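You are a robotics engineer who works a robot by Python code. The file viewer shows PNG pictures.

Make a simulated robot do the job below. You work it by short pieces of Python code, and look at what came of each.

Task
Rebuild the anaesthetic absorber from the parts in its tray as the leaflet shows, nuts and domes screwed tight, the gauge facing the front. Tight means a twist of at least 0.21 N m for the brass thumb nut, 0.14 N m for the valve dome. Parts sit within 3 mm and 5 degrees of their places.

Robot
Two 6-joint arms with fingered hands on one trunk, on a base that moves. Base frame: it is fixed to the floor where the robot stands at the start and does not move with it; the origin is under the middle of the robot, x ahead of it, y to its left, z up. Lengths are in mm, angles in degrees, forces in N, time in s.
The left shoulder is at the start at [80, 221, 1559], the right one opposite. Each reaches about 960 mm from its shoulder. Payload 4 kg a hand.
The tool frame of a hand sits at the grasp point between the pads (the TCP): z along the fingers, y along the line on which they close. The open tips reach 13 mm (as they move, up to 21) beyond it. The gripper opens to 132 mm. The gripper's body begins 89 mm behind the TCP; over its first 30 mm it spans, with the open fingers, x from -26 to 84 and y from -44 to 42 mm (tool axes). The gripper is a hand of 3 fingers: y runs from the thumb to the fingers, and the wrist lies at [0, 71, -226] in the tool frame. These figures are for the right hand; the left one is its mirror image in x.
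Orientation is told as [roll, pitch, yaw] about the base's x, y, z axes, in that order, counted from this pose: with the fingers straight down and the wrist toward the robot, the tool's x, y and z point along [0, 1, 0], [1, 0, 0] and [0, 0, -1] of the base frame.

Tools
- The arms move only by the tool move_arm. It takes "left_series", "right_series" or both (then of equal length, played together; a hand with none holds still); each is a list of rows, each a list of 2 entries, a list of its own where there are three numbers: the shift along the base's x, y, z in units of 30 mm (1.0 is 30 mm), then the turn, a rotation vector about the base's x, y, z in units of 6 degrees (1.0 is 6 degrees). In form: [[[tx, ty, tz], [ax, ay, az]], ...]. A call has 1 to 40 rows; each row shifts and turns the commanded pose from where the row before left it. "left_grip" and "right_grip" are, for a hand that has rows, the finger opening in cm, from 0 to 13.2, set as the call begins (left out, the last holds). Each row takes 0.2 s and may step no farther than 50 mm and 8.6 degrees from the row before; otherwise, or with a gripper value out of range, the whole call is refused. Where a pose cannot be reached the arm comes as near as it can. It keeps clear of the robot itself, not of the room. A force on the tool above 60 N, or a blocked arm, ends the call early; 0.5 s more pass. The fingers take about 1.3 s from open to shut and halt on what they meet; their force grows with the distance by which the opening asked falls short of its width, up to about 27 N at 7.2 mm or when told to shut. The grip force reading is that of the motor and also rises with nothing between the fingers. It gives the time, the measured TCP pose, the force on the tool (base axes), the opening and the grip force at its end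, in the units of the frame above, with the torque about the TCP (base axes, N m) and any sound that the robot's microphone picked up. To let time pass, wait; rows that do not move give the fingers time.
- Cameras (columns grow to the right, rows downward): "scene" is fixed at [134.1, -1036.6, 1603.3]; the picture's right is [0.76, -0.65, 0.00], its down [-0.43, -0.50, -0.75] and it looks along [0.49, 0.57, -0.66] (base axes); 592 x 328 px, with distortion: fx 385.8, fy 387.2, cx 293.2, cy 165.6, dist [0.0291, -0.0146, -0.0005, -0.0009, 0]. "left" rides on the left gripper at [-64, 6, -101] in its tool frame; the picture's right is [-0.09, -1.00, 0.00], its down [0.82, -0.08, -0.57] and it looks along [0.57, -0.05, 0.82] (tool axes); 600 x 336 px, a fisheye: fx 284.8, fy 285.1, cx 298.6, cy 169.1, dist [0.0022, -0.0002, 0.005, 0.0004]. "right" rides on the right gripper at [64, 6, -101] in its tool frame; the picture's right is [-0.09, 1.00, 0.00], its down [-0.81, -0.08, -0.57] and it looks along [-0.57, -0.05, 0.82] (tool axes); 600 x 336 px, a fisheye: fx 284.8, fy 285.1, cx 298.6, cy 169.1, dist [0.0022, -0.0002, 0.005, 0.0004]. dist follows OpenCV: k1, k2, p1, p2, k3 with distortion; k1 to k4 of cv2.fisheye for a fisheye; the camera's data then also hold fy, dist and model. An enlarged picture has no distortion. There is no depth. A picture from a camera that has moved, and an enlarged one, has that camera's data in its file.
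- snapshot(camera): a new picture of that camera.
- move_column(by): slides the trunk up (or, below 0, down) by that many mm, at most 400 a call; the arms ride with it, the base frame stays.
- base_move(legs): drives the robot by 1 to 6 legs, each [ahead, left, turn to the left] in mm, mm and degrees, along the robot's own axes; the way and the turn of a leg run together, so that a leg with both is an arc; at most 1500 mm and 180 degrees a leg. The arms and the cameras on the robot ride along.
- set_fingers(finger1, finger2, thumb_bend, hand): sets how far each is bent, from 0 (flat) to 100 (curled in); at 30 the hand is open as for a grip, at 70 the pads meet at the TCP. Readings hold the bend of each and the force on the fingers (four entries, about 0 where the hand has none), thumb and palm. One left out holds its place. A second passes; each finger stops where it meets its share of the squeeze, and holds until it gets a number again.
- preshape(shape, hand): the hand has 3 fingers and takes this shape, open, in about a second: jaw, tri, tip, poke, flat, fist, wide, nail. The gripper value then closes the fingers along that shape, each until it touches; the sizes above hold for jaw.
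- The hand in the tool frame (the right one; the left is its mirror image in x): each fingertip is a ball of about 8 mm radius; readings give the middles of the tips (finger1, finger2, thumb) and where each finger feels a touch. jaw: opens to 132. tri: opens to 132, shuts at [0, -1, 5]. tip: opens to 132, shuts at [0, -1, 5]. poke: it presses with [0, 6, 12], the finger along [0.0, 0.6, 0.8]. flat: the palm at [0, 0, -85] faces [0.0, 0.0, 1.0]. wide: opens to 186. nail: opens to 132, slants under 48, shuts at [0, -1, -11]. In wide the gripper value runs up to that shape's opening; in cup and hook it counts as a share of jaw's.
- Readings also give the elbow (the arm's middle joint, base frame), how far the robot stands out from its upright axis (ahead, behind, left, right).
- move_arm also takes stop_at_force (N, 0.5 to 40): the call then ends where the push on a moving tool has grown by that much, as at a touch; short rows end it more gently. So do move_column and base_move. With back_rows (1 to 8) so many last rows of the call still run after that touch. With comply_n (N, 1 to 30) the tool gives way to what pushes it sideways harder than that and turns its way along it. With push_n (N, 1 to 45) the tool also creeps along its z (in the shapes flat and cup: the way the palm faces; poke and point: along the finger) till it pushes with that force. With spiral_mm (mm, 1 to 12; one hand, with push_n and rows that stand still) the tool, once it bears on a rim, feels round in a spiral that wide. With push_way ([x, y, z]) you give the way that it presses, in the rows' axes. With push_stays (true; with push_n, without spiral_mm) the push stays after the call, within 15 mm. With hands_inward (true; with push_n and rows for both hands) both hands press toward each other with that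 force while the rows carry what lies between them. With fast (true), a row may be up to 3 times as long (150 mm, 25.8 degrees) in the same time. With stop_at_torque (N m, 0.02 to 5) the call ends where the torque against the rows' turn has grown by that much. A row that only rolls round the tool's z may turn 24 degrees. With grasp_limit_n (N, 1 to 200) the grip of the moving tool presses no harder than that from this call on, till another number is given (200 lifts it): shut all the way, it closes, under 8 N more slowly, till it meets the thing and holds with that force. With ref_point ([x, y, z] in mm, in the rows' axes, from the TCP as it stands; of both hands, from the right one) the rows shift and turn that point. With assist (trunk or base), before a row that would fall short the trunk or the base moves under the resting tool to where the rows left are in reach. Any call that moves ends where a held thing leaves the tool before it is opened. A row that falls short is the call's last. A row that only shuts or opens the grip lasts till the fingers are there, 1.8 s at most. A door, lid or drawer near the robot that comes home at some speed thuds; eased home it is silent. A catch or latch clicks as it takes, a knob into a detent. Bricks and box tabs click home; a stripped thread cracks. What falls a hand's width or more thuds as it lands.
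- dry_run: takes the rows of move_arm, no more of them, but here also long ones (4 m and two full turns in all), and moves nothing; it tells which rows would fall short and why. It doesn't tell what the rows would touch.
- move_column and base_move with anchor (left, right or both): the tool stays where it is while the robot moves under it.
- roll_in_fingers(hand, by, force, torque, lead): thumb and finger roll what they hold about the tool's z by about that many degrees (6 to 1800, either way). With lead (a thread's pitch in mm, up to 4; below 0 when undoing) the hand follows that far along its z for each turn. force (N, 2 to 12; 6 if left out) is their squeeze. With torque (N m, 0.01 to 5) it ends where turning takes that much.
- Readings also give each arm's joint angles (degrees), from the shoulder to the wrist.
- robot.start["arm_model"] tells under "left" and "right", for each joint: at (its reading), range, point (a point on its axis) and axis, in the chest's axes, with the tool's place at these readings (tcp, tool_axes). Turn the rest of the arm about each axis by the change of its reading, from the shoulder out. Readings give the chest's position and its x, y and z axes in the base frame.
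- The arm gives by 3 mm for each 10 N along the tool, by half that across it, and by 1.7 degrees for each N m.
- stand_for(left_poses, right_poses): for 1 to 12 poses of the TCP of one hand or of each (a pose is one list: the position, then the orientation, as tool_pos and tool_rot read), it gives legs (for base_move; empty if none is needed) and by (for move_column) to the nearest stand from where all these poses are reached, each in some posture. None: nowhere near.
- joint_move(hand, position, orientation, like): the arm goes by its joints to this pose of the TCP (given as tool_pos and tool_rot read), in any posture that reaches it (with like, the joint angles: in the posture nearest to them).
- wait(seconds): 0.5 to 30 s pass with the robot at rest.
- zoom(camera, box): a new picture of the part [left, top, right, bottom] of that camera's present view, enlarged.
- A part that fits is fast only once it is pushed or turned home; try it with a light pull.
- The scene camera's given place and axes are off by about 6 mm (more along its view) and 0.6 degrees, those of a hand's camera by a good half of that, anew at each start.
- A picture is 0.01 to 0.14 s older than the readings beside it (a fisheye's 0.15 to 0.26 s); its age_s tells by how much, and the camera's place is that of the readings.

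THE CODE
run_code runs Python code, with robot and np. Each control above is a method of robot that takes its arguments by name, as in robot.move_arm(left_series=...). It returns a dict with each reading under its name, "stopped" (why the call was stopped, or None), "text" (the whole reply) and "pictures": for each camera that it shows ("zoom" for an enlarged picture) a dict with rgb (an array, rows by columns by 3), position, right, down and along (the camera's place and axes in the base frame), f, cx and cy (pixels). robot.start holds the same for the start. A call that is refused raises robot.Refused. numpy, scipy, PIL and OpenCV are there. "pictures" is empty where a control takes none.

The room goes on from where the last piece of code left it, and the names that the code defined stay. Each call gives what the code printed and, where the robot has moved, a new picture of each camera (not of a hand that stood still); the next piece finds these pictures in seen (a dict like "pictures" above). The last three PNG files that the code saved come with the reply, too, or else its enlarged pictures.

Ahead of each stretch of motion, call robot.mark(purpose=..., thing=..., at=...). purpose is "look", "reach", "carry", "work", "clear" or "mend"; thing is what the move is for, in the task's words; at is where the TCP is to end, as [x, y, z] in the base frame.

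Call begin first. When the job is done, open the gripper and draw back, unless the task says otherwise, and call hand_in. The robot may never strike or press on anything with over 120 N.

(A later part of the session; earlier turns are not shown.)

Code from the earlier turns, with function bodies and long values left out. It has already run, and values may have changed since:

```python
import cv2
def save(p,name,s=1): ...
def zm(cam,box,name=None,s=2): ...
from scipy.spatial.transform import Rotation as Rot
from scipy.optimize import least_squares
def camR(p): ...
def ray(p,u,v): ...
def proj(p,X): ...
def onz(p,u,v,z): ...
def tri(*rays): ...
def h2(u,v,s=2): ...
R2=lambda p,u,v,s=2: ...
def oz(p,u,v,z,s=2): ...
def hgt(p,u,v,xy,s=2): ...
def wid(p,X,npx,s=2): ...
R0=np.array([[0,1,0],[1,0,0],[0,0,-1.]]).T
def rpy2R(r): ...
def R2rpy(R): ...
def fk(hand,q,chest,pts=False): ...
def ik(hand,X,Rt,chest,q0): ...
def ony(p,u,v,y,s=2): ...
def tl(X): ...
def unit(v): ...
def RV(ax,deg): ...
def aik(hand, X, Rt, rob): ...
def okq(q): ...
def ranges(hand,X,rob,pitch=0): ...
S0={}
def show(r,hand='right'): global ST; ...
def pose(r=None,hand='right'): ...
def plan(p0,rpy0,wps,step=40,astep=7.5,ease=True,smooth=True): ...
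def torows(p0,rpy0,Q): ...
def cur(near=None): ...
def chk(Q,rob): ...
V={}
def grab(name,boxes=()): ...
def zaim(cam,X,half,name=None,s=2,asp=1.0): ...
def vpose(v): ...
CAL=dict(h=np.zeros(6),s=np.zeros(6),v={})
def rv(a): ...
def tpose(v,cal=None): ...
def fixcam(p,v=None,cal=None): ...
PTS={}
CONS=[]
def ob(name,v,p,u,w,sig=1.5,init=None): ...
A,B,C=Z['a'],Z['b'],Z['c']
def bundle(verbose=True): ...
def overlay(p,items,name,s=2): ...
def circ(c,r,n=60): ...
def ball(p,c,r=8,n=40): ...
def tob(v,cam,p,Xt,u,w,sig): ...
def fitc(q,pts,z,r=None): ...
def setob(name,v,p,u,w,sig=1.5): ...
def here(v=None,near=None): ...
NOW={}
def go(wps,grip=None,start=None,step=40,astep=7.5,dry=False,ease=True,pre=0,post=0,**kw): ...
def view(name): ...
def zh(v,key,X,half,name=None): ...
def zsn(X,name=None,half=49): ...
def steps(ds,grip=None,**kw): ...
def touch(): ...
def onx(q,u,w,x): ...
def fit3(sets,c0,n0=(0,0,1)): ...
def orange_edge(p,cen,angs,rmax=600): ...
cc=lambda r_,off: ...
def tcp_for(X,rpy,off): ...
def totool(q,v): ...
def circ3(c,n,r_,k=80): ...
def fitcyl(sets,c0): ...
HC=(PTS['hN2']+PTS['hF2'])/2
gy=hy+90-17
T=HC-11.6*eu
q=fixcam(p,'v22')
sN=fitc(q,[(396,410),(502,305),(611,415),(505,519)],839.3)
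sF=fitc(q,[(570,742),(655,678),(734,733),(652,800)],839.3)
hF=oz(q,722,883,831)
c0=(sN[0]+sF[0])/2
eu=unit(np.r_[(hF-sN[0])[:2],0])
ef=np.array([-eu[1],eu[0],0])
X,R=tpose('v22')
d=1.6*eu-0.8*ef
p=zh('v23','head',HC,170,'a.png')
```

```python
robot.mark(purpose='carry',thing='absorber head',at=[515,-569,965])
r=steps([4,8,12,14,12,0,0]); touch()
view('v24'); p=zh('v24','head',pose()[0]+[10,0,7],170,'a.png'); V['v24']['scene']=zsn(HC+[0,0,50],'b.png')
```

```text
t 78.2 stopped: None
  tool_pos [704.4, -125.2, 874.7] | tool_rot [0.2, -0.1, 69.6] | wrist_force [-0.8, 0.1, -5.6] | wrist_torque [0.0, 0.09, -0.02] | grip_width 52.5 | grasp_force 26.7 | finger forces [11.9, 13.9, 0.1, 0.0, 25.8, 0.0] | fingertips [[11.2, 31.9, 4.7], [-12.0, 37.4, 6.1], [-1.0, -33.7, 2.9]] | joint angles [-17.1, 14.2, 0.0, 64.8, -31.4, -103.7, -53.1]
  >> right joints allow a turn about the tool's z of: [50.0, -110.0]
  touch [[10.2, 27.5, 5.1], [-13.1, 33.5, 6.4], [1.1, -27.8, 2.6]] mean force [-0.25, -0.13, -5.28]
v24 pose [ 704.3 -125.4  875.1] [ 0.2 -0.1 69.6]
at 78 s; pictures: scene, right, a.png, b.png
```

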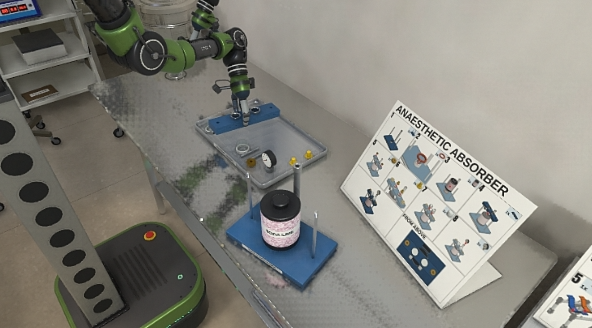

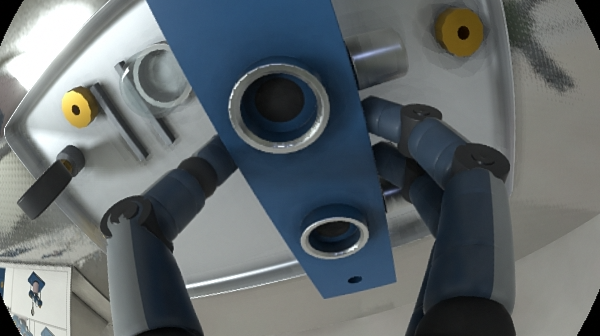

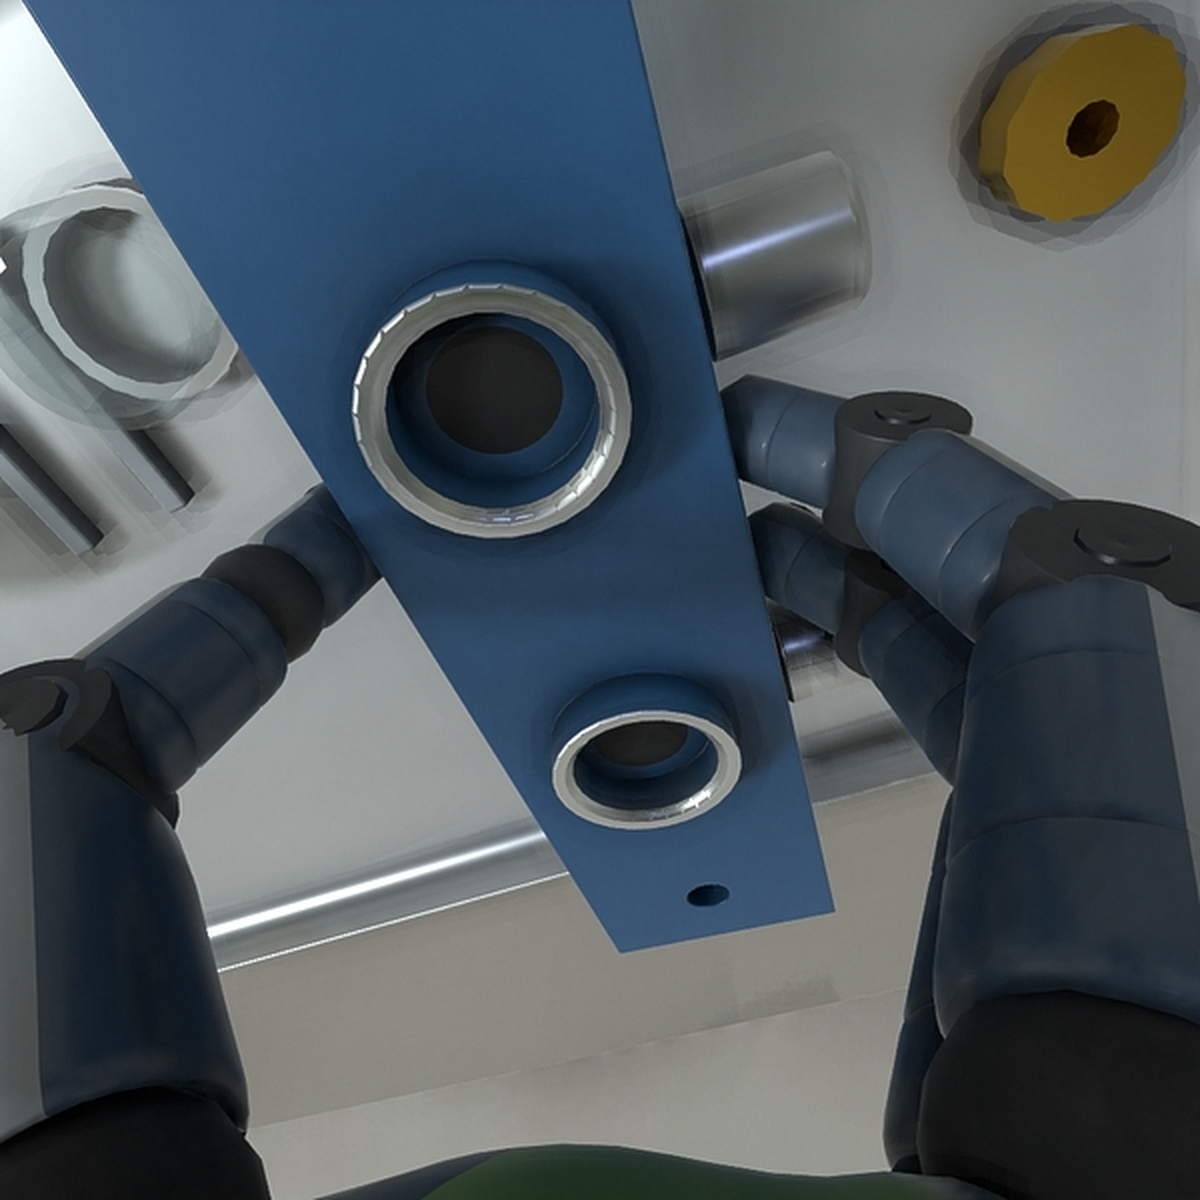

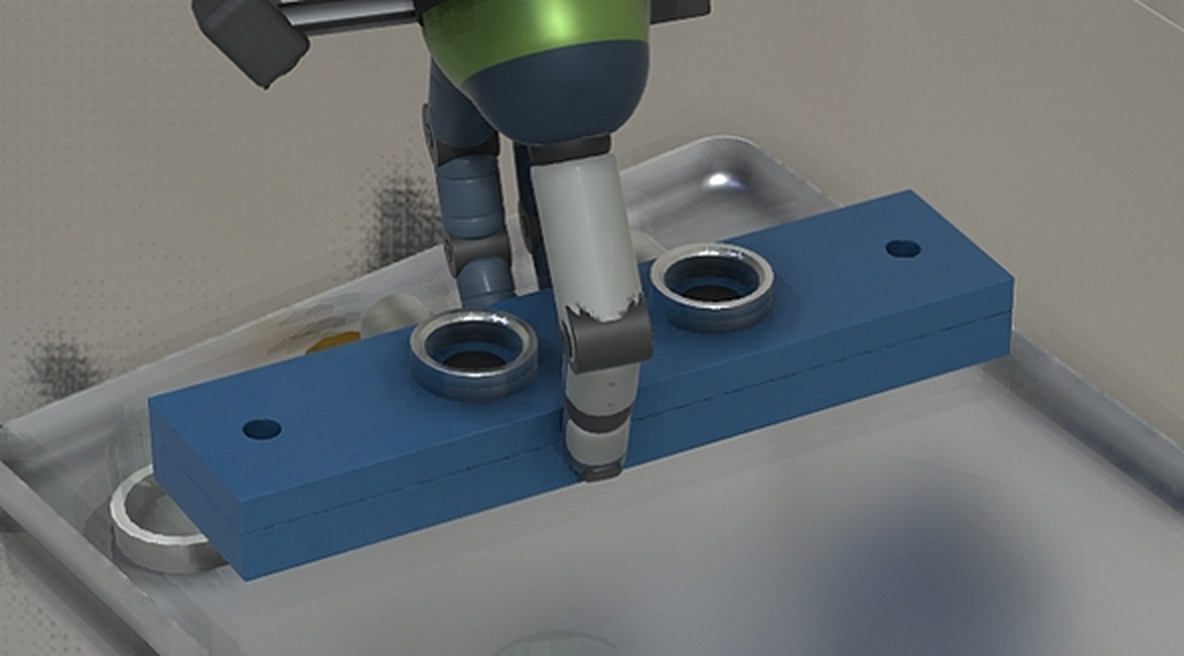

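```python
HM=dict(hN=(-99.9,0,0),hF=(99.9,0,0),Nf=(-119.8,27.8,0),Nb=(-119.8,-27.8,0),Ff=(119.8,27.8,0),Fb=(119.8,-27.8,0),Nf0=(-119.8,27.8,-26),Nb0=(-119.8,-27.8,-26),Fb0=(119.8,-27.8,-26),Ff0=(119.8,27.8,-26),sN=(-36.8,0,8.4),sF=(36.8,0,8.4))
def fithead(obs,circs,X0,R0_):
    def res(x):
        R=rv(x[3:])@R0_; X=X0+x[:3]; out=[]
        for q,n,u,w in obs:
            o,d=ray(q,*h2(u,w)); out+=list(np.cross(X+R@np.array(HM[n])-o,d))
        for q,n,pts in circs:
            c=X+R@np.array(HM[n]); nn=R[:,2]
            for u,w in pts:
                o,d=ray(q,*h2(u,w)); out.append(np.linalg.norm(o+d*((c-o)@nn)/(d@nn)-c)-17.15)
        return np.array(out)
    s=least_squares(res,np.zeros(6)); return X0+s.x[:3],rv(s.x[3:])@R0_,round(float(np.sqrt(np.mean(s.fun**2))),2)
def headtool(v,obs,circs,X0,R0_):
    Xh,Rh,e=fithead(obs,circs,X0,R0_); X,R=tpose(v)
    print(v,'head',Xh,Rot.from_matrix(Rh).as_euler('xyz',degrees=True),'rms',e,'| in tool',R.T@(Xh-X),Rot.from_matrix((R@R0.T).T@Rh).as_euler('xyz',degrees=True))
    return Xh,Rh,R.T@(Xh-X),R.T@Rh
q=fixcam(V['v23']['z']['head'],'v23')
H23=headtool('v23',[(q,'hF',729,916),(q,'Fb',641,981),(q,'Ff',863,937)],[(q,'sN',[(345,400),(480,260),(620,385),(487,522)]),(q,'sF',[(558,775),(660,706),(754,770),(655,838)])],HC,RV([0,0,1],-3.5))
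q=fixcam(V['v24']['z']['head'],'v24'); qs=fixcam(V['v24']['scene'])
oh=[(q,'hF',708,896),(q,'Fb',621,953),(q,'Ff',834,911)]; ch=[(q,'sN',[(352,415),(495,283),(632,410),(495,538)]),(q,'sF',[(551,772),(650,709),(743,765),(645,829)])]
os_=[(qs,'hN',262,429),(qs,'hF',903,249),(qs,'Nf',149,399),(qs,'Nb',242,501),(qs,'Nb0',246,581),(qs,'Ff',909,190),(qs,'Fb',1014,277),(qs,'Fb0',1009,353)]
headtool('v24',oh,ch,HC+[0,0,50],RV([0,0,1],-3.5)); headtool('v24',os_,[],HC+[0,0,50],RV([0,0,1],-3.5))
H24=headtool('v24',oh+os_,ch,HC+[0,0,50],RV([0,0,1],-3.5))
p_=robot.snapshot(camera='right')['pictures']['right']; print(np.abs(p_['rgb'].astype(int)-V['v24']['pic']['rgb']).mean())
```

```text
v23 head [ 713.2 -126.3  831.7] [ 0.2  0.2 -4.3] rms 0.28 | in tool [-9.4  4.2 -7. ] [ -0.1   0.2 -74.1]
v24 head [ 714.8 -125.1  881.1] [-0.3  4.6 -6.3] rms 0.23 | in tool [-9.8  4.  -6. ] [ -0.5   4.4 -75.9]
v24 head [ 717.7 -123.   876.7] [-0.4  4.3 -6.3] rms 0.19 | in tool [-11.7   7.   -1.6] [ -0.6   4.1 -75.9]
v24 head [ 715.9 -125.8  879.4] [-0.4  4.3 -6.2] rms 0.4 | in tool [-11.    3.8  -4.3] [ -0.5   4.1 -75.7]
9.653263888888889
at 78 s; pictures: none, as the robot has not moved
```

```python
r=show(robot.wait(seconds=1.0)); touch()
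view('v25'); p=zh('v25','head',V['v24']['pos']+[10,0,7],170); V['v25']['scene']=zsn(HC+[0,0,50],'b.png')
print(V['v25']['scene']['cx'],V['v24']['scene']['cx'],V['v25']['scene']['cy'],V['v24']['scene']['cy'])
def shift(pa,pb,u,w,h=14):
    a=cv2.cvtColor(pa['rgb'],cv2.COLOR_RGB2GRAY).astype(np.float32); b=cv2.cvtColor(pb['rgb'],cv2.COLOR_RGB2GRAY).astype(np.float32)
    a=cv2.resize(a,None,fx=2,fy=2,interpolation=cv2.INTER_CUBIC); b=cv2.resize(b,None,fx=2,fy=2,interpolation=cv2.INTER_CUBIC)
    h*=2; m=cv2.matchTemplate(b[max(0,w-3*h):w+3*h,max(0,u-3*h):u+3*h],a[w-h:w+h,u-h:u+h],cv2.TM_CCOEFF_NORMED); _,mx,_,l=cv2.minMaxLoc(m)
    return l[0]+max(0,u-3*h)+h-u,l[1]+max(0,w-3*h)+h-w,round(mx,2)
print(shift(V['v24']['scene'],V['v25']['scene'],262,429),shift(V['v24']['scene'],V['v25']['scene'],903,249))
```

```text
t 79.2 stopped: None
  tool_pos [704.6, -124.9, 874.9] | tool_rot [0.2, -0.1, 69.6] | wrist_force [0.5, -0.7, -5.3] | wrist_torque [-0.04, 0.09, 0.0] | grip_width 52.5 | grasp_force 27.2 | finger forces [11.9, 14.1, 0.0, 0.0, 25.8, 0.1] | fingertips [[11.2, 31.9, 4.7], [-12.0, 37.4, 6.1], [-1.0, -33.7, 2.9]] | joint angles [-17.2, 14.3, 0.0, 64.7, -31.4, -103.8, -53.1]
  touch [[9.7, 27.1, 3.9], [-13.5, 33.3, 6.2], [1.2, -27.8, 3.1]] mean force [0.09, -0.14, -6.12]
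v25 pose [ 704.4 -125.2  875.3] [ 0.2 -0.1 69.6]
587.0 587.0 474.9 474.9
(0, -1, 0.98) (0, -2, 0.99)
at 79 s; pictures: scene, b.png
```

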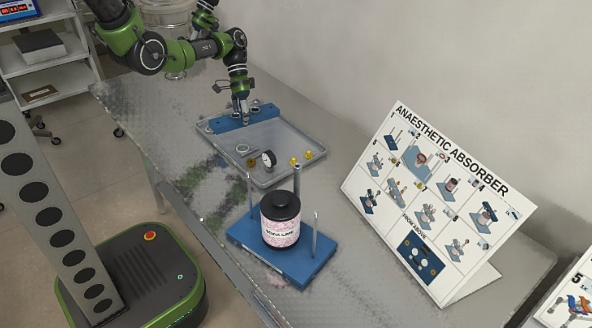

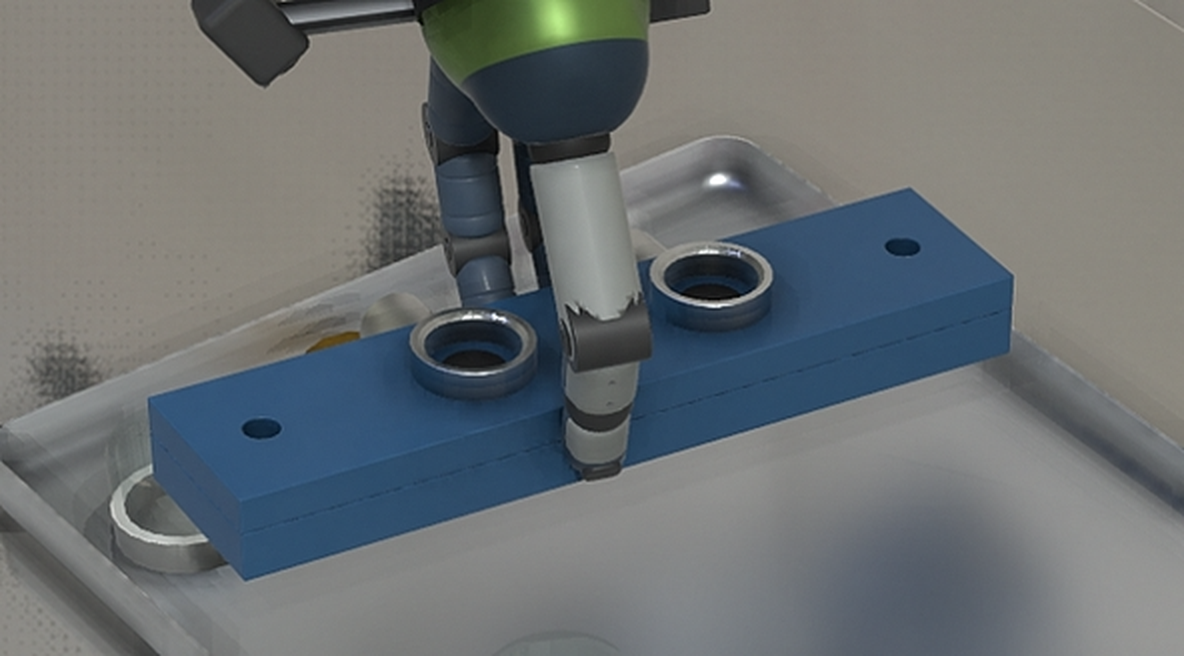

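```python
HT=(np.array([-10.5,3.9,-5.0]),H24[3])
def head2tool(X,yaw,HT,near):
    Rh=RV([0,0,1],yaw); R=Rh@HT[1].T; r=R2rpy(R); r[2]+=360*round((near-r[2])/360); return np.array(X,float)-R@HT[0],r
RL=PTS['fL'].copy(); RR=PTS['fR'].copy(); BC=(RL+RR)/2; by=np.degrees(np.arctan2(*(RL-RR)[[1,0]])); print(BC,by)
hw=[(733,-131,888,-45),(738,-140,895,-85),(715,-190,950,-135),(640,-330,1042,-192),(540,-490,1072,-243),(BC[0],BC[1],1050,by-360),(BC[0],BC[1],1025,by-360)]
wp=[head2tool(h[:3],h[3],HT,h[3]+76) for h in hw]
NOW['pose']=here('v25',70)
go(wp,dry=True,astep=8.0,step=36)
```

```text
[ 513.8 -558.1  821.8] 101.474675823557
[ 707. -125.  876.   -0.   -0.   66.] [ -17.   15.    0.   63.  -30. -105.  -50.] 650 
[ 712. -125.  877.   -2.   -1.   58.] [ -16.   16.    0.   62.  -27. -107.  -42.] 654 
[ 716. -124.  879.   -3.   -1.   50.] [ -16.   18.    0.   60.  -24. -109.  -35.] 658 
[ 720. -124.  880.   -3.   -1.   42.] [ -15.   19.    0.   59.  -20. -111.  -28.] 662 
[ 723. -124.  882.   -4.   -1.   34.] [ -14.   20.    0.   57.  -16. -112.  -20.] 667 
[ 726. -124.  883.   -4.   -2.   26.] [ -13.   22.    0.   55.  -12. -113.  -13.] 671 <<<
[ 729. -125.  884.   -4.   -2.   19.] [ -12.   23.    0.   53.   -8. -114.   -6.] 675 <<<
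[ 732. -126.  885.   -4.   -2.   11.] [ -11.   24.    0.   52.   -3. -114.    1.] 679 <<<
[ 734. -127.  886.   -4.   -2.    3.] [ -10.   25.    0.   51.    2. -114.    9.] 680 <<<
[ 736. -129.  888.   -4.   -2.   -5.] [  -8.   25.    0.   51.    6. -114.   16.] 680 <<<
[ 736. -131.  891.   -4.   -2.  -13.] [  -7.   25.    0.   52.   11. -114.   23.] 678 <<<
[ 735. -135.  896.   -4.   -2.  -21.] [  -6.   24.    0.   54.   15. -114.   30.] 672 <<<
[ 733. -142.  904.   -4.   -2.  -29.] [  -4.   22.    0.   58.   19. -114.   37.] 664 <<<
[ 731. -151.  914.   -4.   -2.  -37.] [  -2.   20.    0.   62.   23. -114.   44.] 653 <<<
[ 728. -161.  924.   -4.   -2.  -45.] [  -0.   19.    0.   67.   26. -115.   51.] 640 <<<
[ 725. -172.  935.   -4.   -2.  -53.] [   2.   17.    0.   71.   29. -114.   58.] 627 <<<
[ 721. -184.  946.   -4.   -2.  -60.] [   4.   15.    0.   76.   32. -113.   65.] 613 <<<
[ 716. -198.  958.   -4.   -2.  -68.] [   7.   13.    0.   80.   34. -113.   71.] 598 
[ 708. -216.  972.   -4.   -2.  -76.] [  10.   11.    0.   85.   36. -112.   77.] 580 
[ 699. -236.  987.   -4.   -2.  -84.] [  13.    9.    0.   90.   38. -112.   83.] 561 
[ 688. -259. 1001.   -4.   -2.  -92.] [  17.    8.    0.   95.   39. -112.   88.] 542 
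[ 676. -282. 1015.   -4.   -2. -100.] [  21.    6.    0.   99.   40. -112.   93.] 524 
[ 664. -306. 1027.   -4.   -2. -108.] [  26.    5.    0.  102.   41. -111.   98.] 509 
[ 651. -330. 1036.   -4.   -2. -116.] [  30.    4.    0.  105.   41. -110.  102.] 497 
[ 638. -353. 1043.   -4.   -2. -124.] [  34.    3.    0.  107.   41. -109.  105.] 487 
[ 623. -377. 1049.   -4.   -2. -132.] [  39.    2.    0.  109.   41. -108.  109.] 477 
[ 606. -402. 1055.   -4.   -2. -139.] [  43.    2.    0.  111.   40. -107.  112.] 469 
[ 588. -428. 1060.   -4.   -2. -147.] [  48.    1.    0.  112.   40. -105.  115.] 464 
[ 571. -455. 1064.   -4.   -2. -155.] [  53.    2.    0.  113.   39. -104.  118.] 462 
[ 554. -483. 1066.   -4.   -2. -163.] [  57.    3.    0.  112.   39. -102.  120.] 465 
[ 539. -515. 1065.   -4.   -2. -171.] [  61.    4.    0.  110.   38. -100.  123.] 474 
[ 525. -547. 1058.   -4.   -2. -178.] [ 65.   6.   0. 107.  36. -97. 124.] 489 
[ 517. -568. 1037.   -4.   -2. -183.] [ 67.   7.   0. 102.  36. -92. 124.] 511 
[ 517. -568. 1019.   -4.   -2. -183.] [ 67.   6.   0. 100.  36. -90. 122.] 521 
34 every row is in reach
right fingertips at the last pose, as now bent (base frame): [[484.0, -579.0, 1013.0], [480.0, -555.0, 1014.0], [551.0, -571.0, 1014.0]]
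at 79 s; pictures: scene
```

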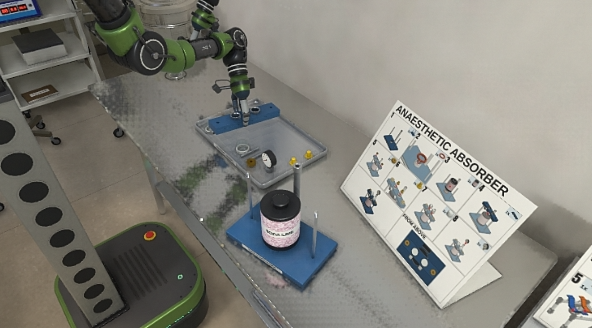

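```python
hw=[(742,-131,886,-45),(748,-140,892,-85),(724,-190,945,-135),(645,-330,1042,-192),(540,-490,1072,-243),(BC[0],BC[1],1052,by-360),(BC[0],BC[1],1026,by-360)]
wp=[head2tool(h[:3],h[3],HT,h[3]+76) for h in hw]
robot.mark(purpose='carry',thing='absorber head',at=[517,-568,966])
r=go(wp,astep=7.4,step=33); touch()
view('v26'); p=zh('v26','head',BC+[0,10,190],170,'a.png'); V['v26']['sL']=zsn(RL+[0,0,185],'b.png'); V['v26']['sR']=zsn(RR+[0,0,185],'c.png')
```

```text
t 87.8 stopped: None
  tool_pos [517.7, -570.8, 1018.8] | tool_rot [-4.0, -1.5, 177.4] | wrist_force [0.3, -0.3, -5.4] | wrist_torque [-0.09, -0.05, -0.02] | grip_width 51.5 | grasp_force 26.8 | finger forces [11.6, 12.9, 0.0, 0.1, 24.6, 0.0] | fingertips [[11.2, 31.9, 4.7], [-12.1, 36.9, 6.2], [0.2, -33.1, 4.0]] | joint angles [67.6, 6.2, 0.0, 99.7, 35.9, -90.4, 121.8]
  >> right joints allow a turn about the tool's z of: [50.0, -40.0]
  cmd [ 517.  -568.4 1020.2   -3.9   -1.5 -182.8]
  touch [[9.6, 27.5, 5.5], [-13.0, 32.4, 6.3], [1.6, -27.9, 3.5]] mean force None
v26 pose [ 517.1 -571.9 1019.5] [ -4.   -1.6 177.5]
at 88 s; pictures: scene, right, a.png, b.png, c.png
```

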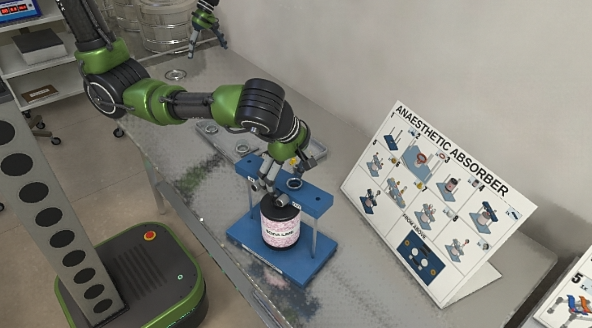

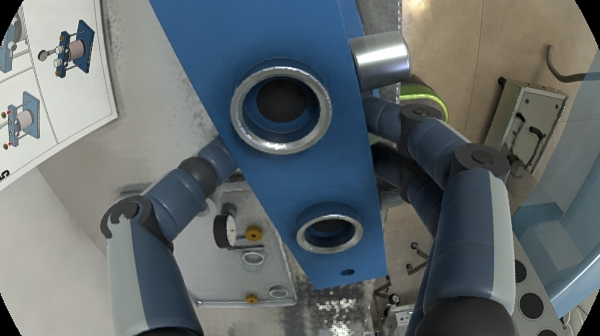

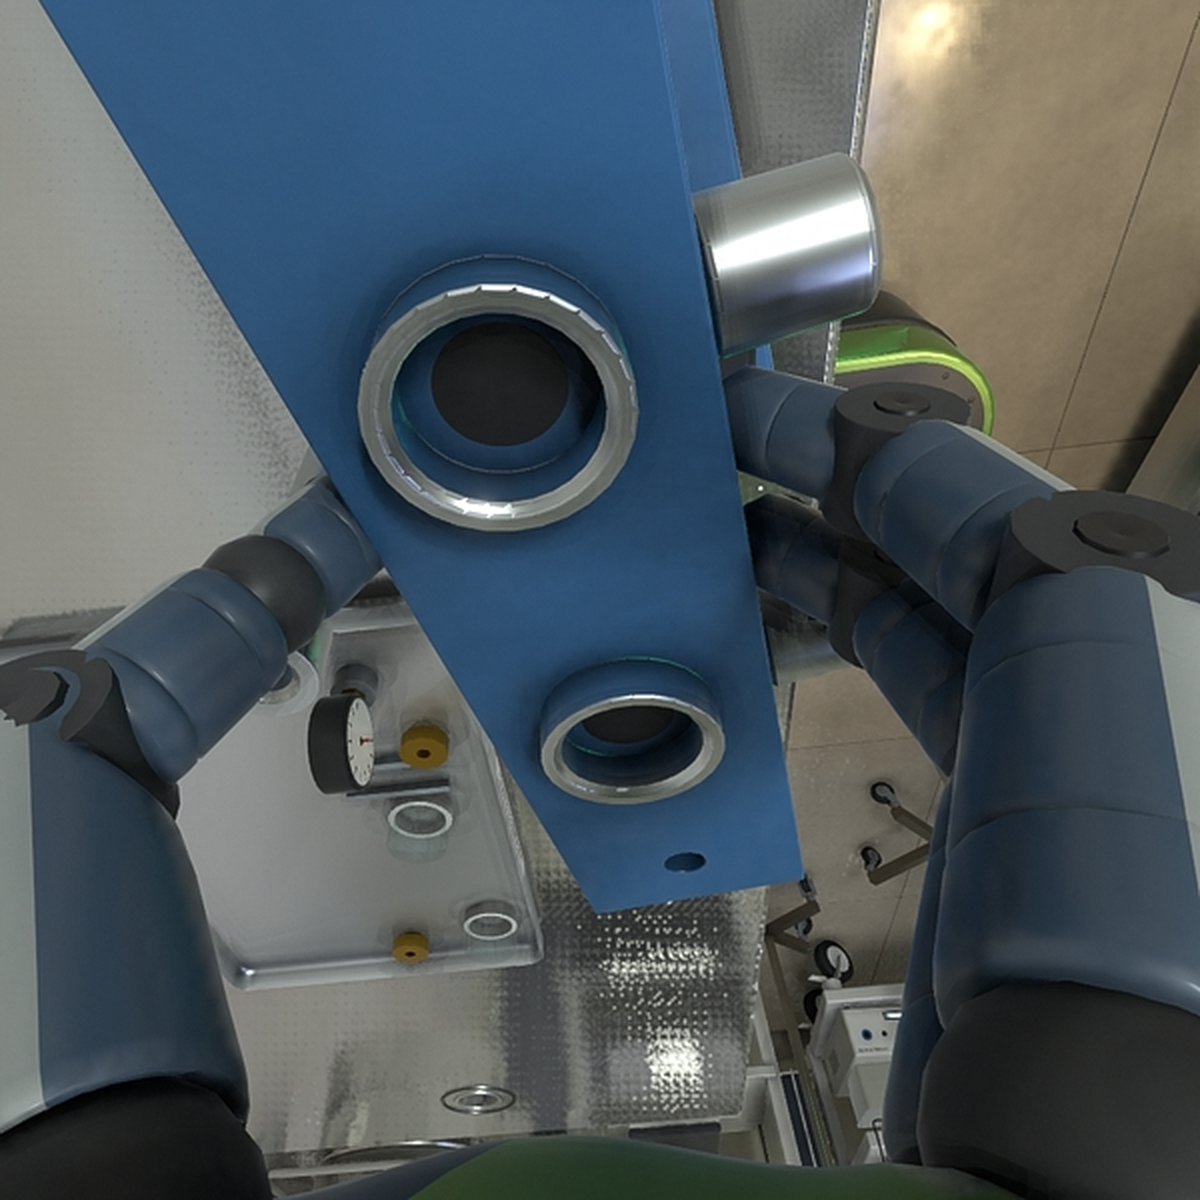

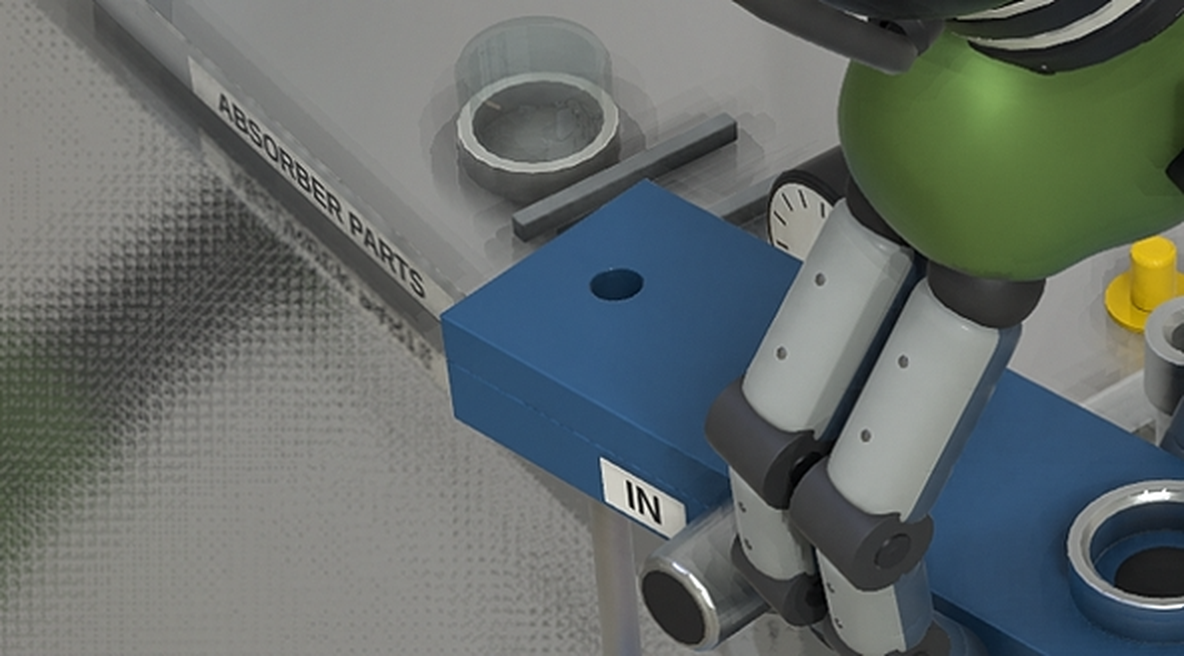

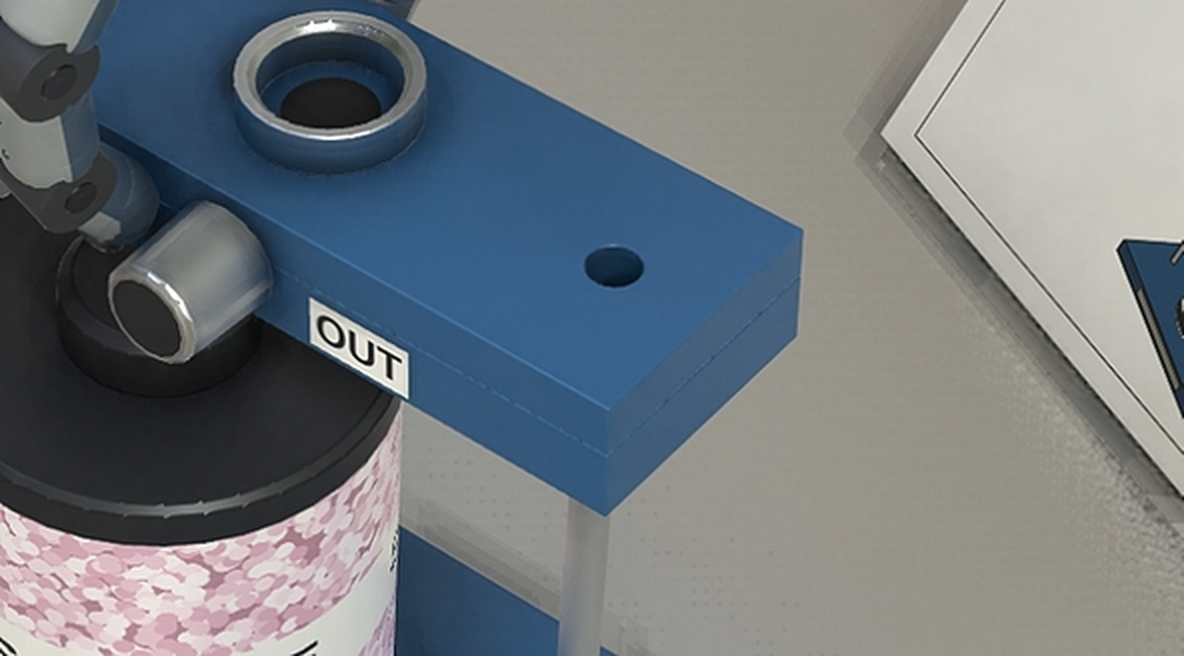

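```python
p=V['v26']['z']['head']
ob('nut2','v26',p,423,754,1.5); ob('nut1','v26',p,409,954,1.5); ob('dome2','v26',p,420,820,2); ob('dome1','v26',p,491,926,2)
ob('tL',None,S0['rodL'],590,300,1.5,init=(494,-460,987)); ob('tP',None,B,772,360,1.5,init=(574,-546,1020))
CONS.append(lambda P:np.r_[(P['tL']-P['fL'])[:2]/0.5,(P['tR']-P['fR'])[:2]/0.5,(P['tP']-P['fP'])[:2]/0.5,(P['tL'][2]-P['tR'][2])/0.3])
bundle(False); print({k:PTS[k] for k in ['tL','tR','tP','spig']},CAL['v']['v26'].round(2))
q=fixcam(p,'v26'); qL=fixcam(V['v26']['sL']); qR=fixcam(V['v26']['sR'])
oh=[(q,'hF',685,862),(q,'Fb',598,914),(q,'Ff',803,879)]; ch=[(q,'sN',[(359,410),(500,284),(638,405),(497,532)]),(q,'sF',[(540,752),(635,695),(725,742),(628,804)])]
os_=[(qL,'hF',617,284),(qL,'Ff',440,317),(qL,'Fb',648,179),(qL,'Ff0',455,417),(qR,'hN',614,265),(qR,'Nf',610,408),(qR,'Nb',803,229),(qR,'Nf0',606,517),(qR,'Nb0',797,336)]
X0=BC+[0,0,204]; Rh0=RV([0,0,1],101.5)
headtool('v26',oh,ch,X0,Rh0); headtool('v26',os_,[],X0,Rh0); H26=headtool('v26',oh+os_,ch,X0,Rh0)
for n in ('hN','hF'): print(n,H26[0]+H26[1]@(np.array(HM[n])+[0,0,-26]))
p2=zm('right',[150,0,300,30],'a.png')
```

```text
{'tL': array([ 494.1, -460.7,  987.2]), 'tR': array([ 533.1, -655.8,  987.3]), 'tP': array([ 574.1, -546.3, 1020. ]), 'spig': array([ 513.5, -558.1,  840.7])} [ 0.  -0.1 -0.1 -0.   0.  -0. ]
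v26 head [ 514.5 -561.8 1024.5] [ 0.9  3.4 99.4] rms 0.24 | in tool [-10.3   3.3  -4.3] [  0.1   7.6 -78.1]
v26 head [ 516.5 -559.5 1021.5] [ 1.1  3.  99.4] rms 0.17 | in tool [-12.5   1.3  -1.2] [  0.4   7.2 -78. ]
v26 head [ 514.4 -561.7 1024.4] [ 1.1  3.4 99.2] rms 0.25 | in tool [-10.4   3.3  -4.3] [  0.4   7.6 -78.2]
hN [ 530.2 -661.8 1004.3]
hF [ 498.2 -464.9  992.7]
at 88 s; pictures: a.png
```

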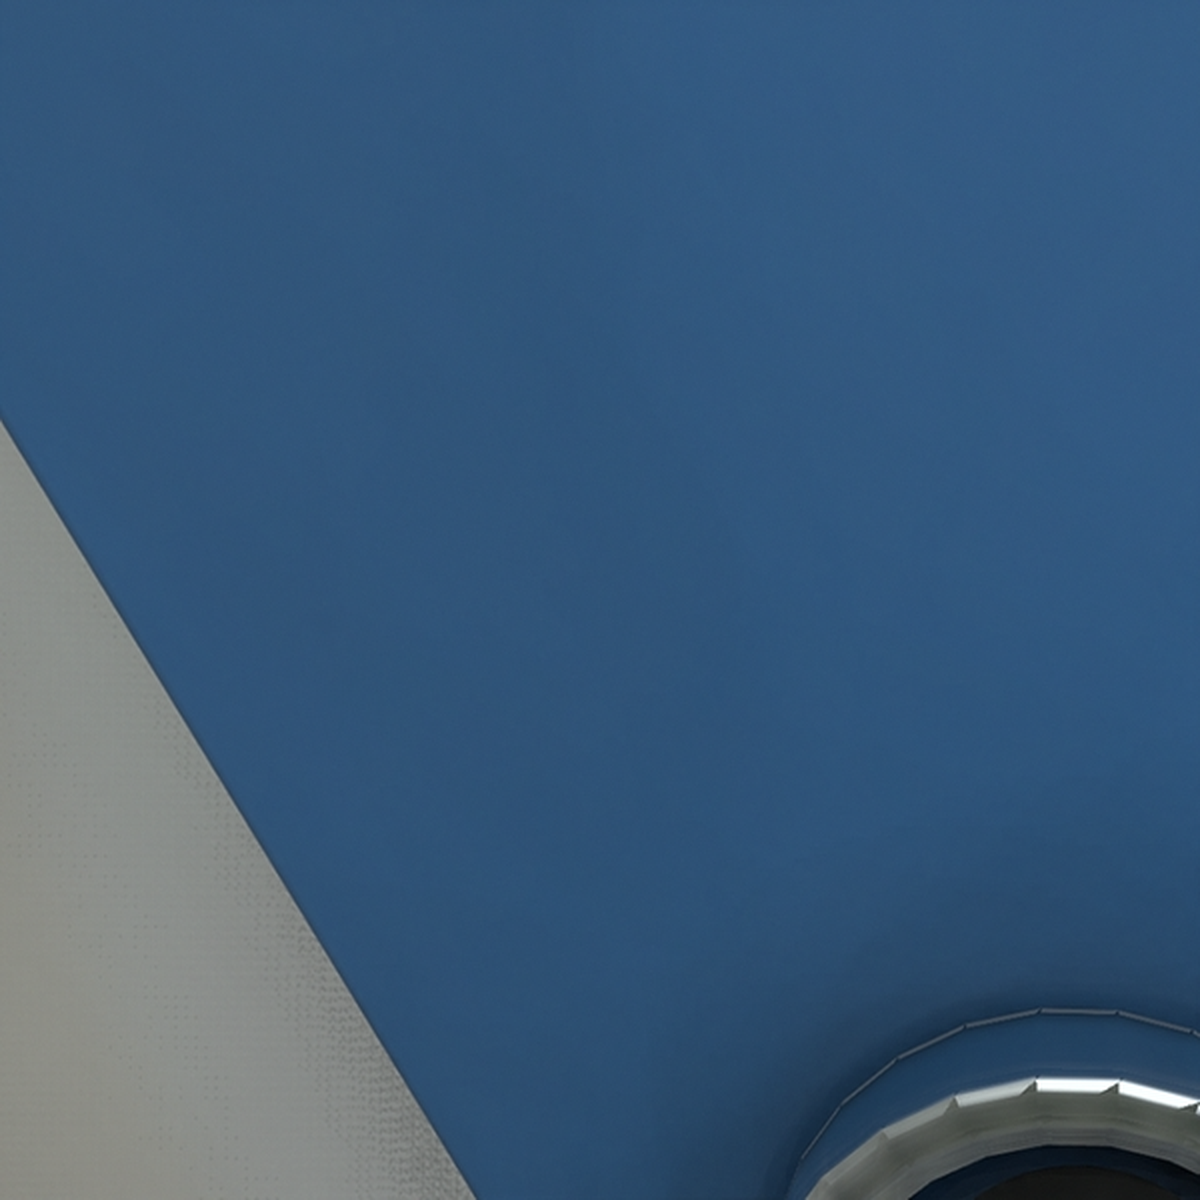

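```python
HT=(H26[2],H26[3]); BC=np.array([513.6,-558.2]); by=101.4
def segdist(P,a,b):
    t=np.clip(((P-a)@(b-a))/((b-a)@(b-a)),0,1); return np.linalg.norm(P-(a+np.outer(t,b-a)),axis=1)
for zt in (1017,1000,985,971):
    T,rp=head2tool((BC[0],BC[1],zt),by-360,HT,-183); R=rpy2R(rp)
    P=np.array([[574.1,-546.3,z] for z in np.arange(1003,1015,1.)]); Pt=(P-T)@R
    th=[np.array(x,float) for x in [(0,-33,4),(0,-43,-17),(0,-55,-49),(0,-32,-89)]]
    print(zt,T,rp,[round(segdist(Pt,th[i],th[i+1]).min()-11.5-r_,1) for i,r_ in enumerate((9.5,11.5,11.5))])
NOW['pose']=here('v26',-183)
r=go([head2tool((BC[0],BC[1],1017.5),by-360,HT,-183)],step=3,astep=1.5,ease=False,stop_at_force=4); touch()
view('v27'); p=zh('v27','head',np.r_[BC+[0,10],1012],170,'a.png'); V['v27']['sL']=zsn(RL+[0,0,185],'b.png'); V['v27']['sR']=zsn(RR+[0,0,185],'c.png')
```

```text
1017 [ 516.8 -568.  1011.4] [  -7.5   -1.2 -180.3] [np.float64(8.7), np.float64(7.9), np.float64(30.0)]
1000 [ 516.8 -568.   994.4] [  -7.5   -1.2 -180.3] [np.float64(6.8), np.float64(4.5), np.float64(16.7)]
985 [ 516.8 -568.   979.4] [  -7.5   -1.2 -180.3] [np.float64(7.9), np.float64(4.3), np.float64(8.1)]
971 [ 516.8 -568.   965.4] [  -7.5   -1.2 -180.3] [np.float64(14.3), np.float64(4.5), np.float64(5.3)]
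t 88.8 stopped: None
  tool_pos [518.5, -566.9, 1013.1] | tool_rot [-7.6, -1.3, 179.6] | wrist_force [-0.1, 0.0, -6.5] | wrist_torque [-0.03, -0.04, 0.0] | grip_width 51.5 | grasp_force 26.9 | finger forces [11.7, 12.9, 0.0, 0.0, 24.6, 0.0] | fingertips [[11.2, 31.9, 4.7], [-12.1, 36.9, 6.2], [0.2, -33.1, 4.0]] | joint angles [68.3, 7.6, 0.0, 96.6, 38.3, -92.7, 120.9]
  >> right joints allow a turn about the tool's z of: [50.0, -40.0]
  cmd [ 516.8 -568.  1011.9   -7.5   -1.2 -180.3]
  touch [[9.5, 27.0, 4.9], [-12.5, 32.4, 5.6], [1.4, -27.6, 2.6]] mean force None
v27 pose [ 517.3 -566.7 1013.1] [ -7.6  -1.2 179.6]
at 89 s; pictures: scene, right, a.png, b.png, c.png
```

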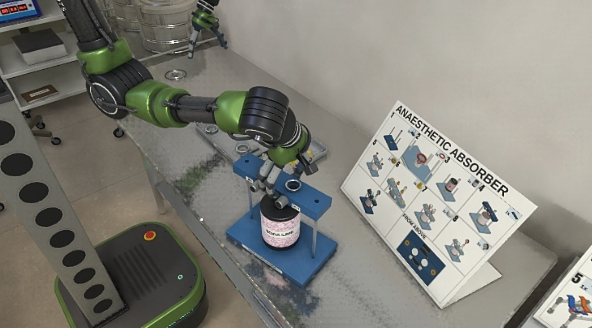

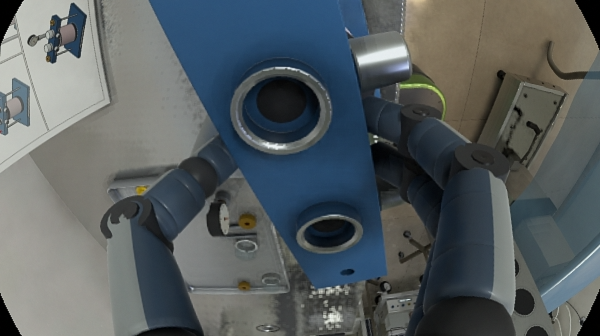

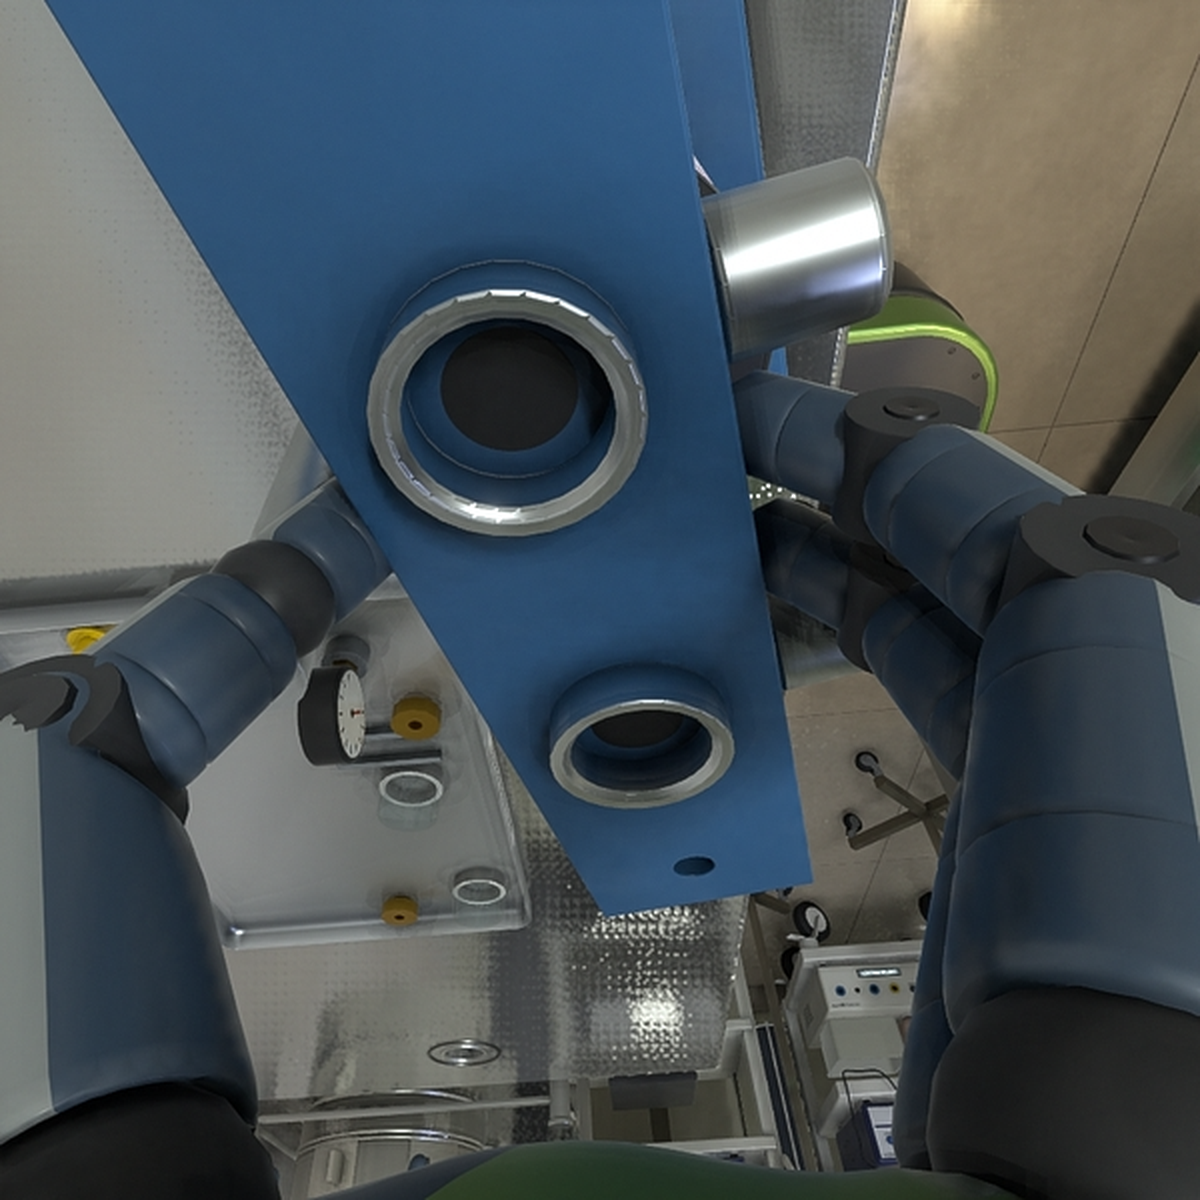

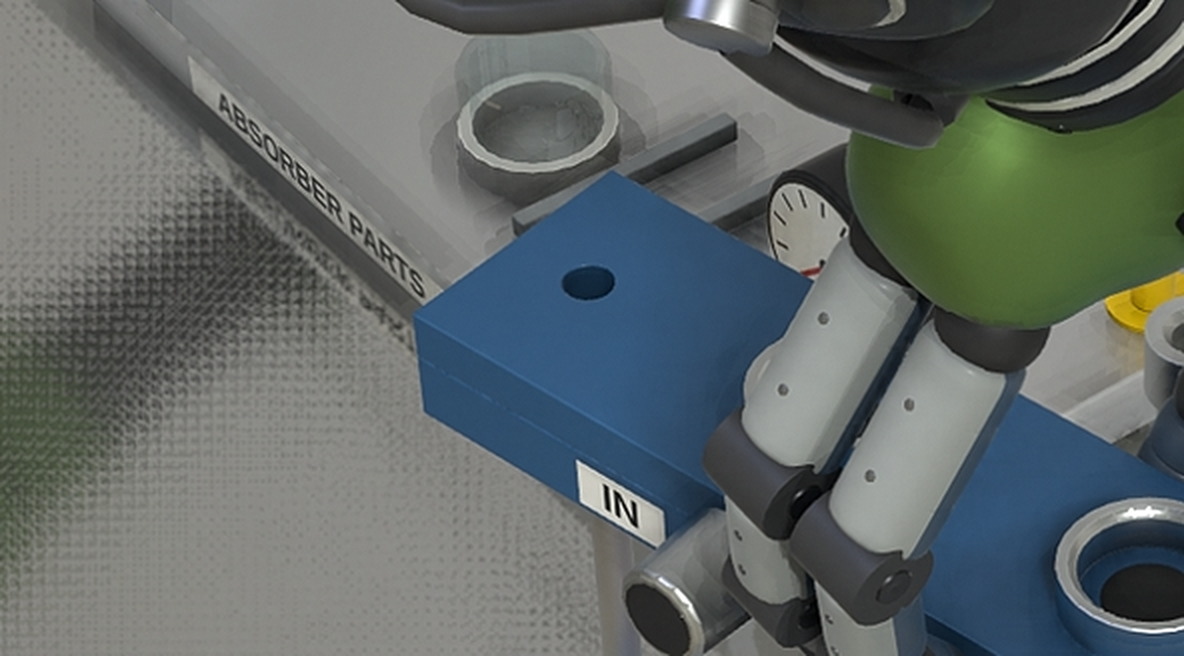

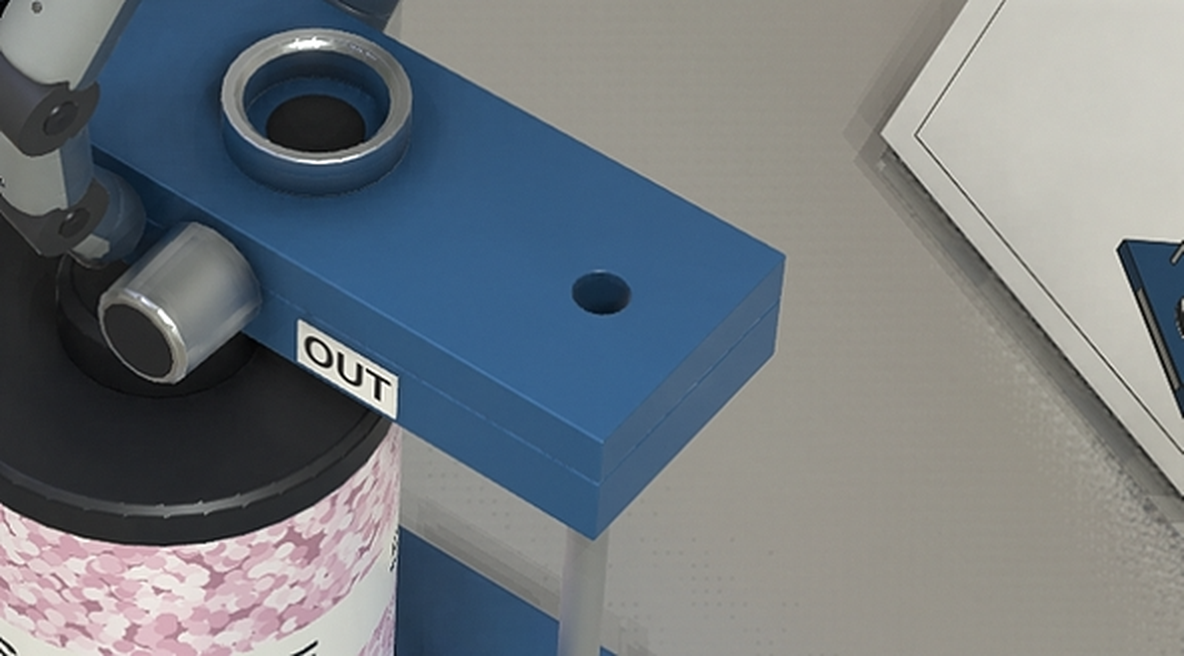

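```python
p=V['v27']['z']['head']
ob('nut2','v27',p,415,724,1.5); ob('nut1','v27',p,399,917,1.5); ob('dome2','v27',p,410,789,2); ob('dome1','v27',p,479,891,2)
bundle(False); print(CAL['v']['v27'].round(2))
q=fixcam(p,'v27'); qL=fixcam(V['v27']['sL']); qR=fixcam(V['v27']['sR'])
oh=[(q,'hF',694,866),(q,'Fb',607,917),(q,'Ff',812,882)]; ch=[(q,'sN',[(367,415),(510,290),(648,410),(505,536)]),(q,'sF',[(549,755),(645,699),(734,746),(637,808)])]
os_=[(qL,'hF',589,282),(qL,'Ff',413,317),(qL,'Fb',613,170),(qL,'Ff0',425,412),(qR,'hN',601,292),(qR,'Nf',603,442),(qR,'Nb',786,256),(qR,'Nf0',596,541),(qR,'Nb0',775,352)]
headtool('v27',oh,ch,X0,Rh0); headtool('v27',os_,[],X0,Rh0); H27=headtool('v27',oh+os_,ch,X0,Rh0)
for n in ('hN','hF'): print(n,H27[0]+H27[1]@(np.array(HM[n])+[0,0,-26]))
print(PTS['tR'],PTS['tL'])
```

```text
[ 0.7 -0.5 -0.8 -0.1  0.  -0.1]
v27 head [ 515.  -557.6 1017.9] [ -0.1   0.2 101.2] rms 0.24 | in tool [-10.2   3.2  -4.3] [  0.2   7.8 -78.1]
v27 head [ 516.1 -554.6 1014.7] [ -0.4  -0.6 101.4] rms 0.18 | in tool [-12.8   2.   -0.7] [ -0.    6.9 -78. ]
v27 head [ 514.9 -556.1 1016.5] [ -0.2  -0.3 101.2] rms 0.3 | in tool [-11.5   3.3  -2.7] [  0.1   7.3 -78.2]
hN [ 534.4 -654.   989.9]
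hF [ 495.6 -457.9  991. ]
[ 532.9 -655.8  987.3] [ 494.  -460.6  987.3]
at 89 s; pictures: none, as the robot has not moved
```

```python
NOW['pose']=here('v27',-183)
r=steps([[-0.9,-1.1,-1.5,0,0,0.15],-2,-2,-2.5,-3,-4,-4,-4,-4,-4,-4,-3,-2.5,-2,-2,-1.5,-1.5,-1],stop_at_force=6); touch()
view('v28'); V['v28']['sL']=zsn(RL+[0,0,155],'b.png'); V['v28']['sR']=zsn(RR+[0,0,155],'c.png')
```

```text
t 92.8 stopped: None
  tool_pos [516.2, -567.3, 965.8] | tool_rot [-7.7, -1.1, 179.5] | wrist_force [-0.2, -0.2, -1.3] | wrist_torque [-0.1, -0.14, 0.0] | grip_width 51.2 | grasp_force 27.0 | finger forces [11.6, 13.2, 0.0, 0.1, 24.7, 0.1] | fingertips [[12.0, 30.6, 4.2], [-12.3, 35.8, 4.6], [0.2, -34.0, 3.4]] | joint angles [68.6, 7.3, 0.0, 89.0, 38.5, -86.7, 115.8]
  >> right joints allow a turn about the tool's z of: [50.0, -50.0]
  touch [[10.5, 25.6, 4.7], [-12.7, 30.8, 5.3], [1.0, -28.7, 4.0]] mean force None
v28 pose [ 515.7 -567.6  965.9] [ -7.7  -1.1 179.5]
at 93 s; pictures: scene, right, b.png, c.png
```

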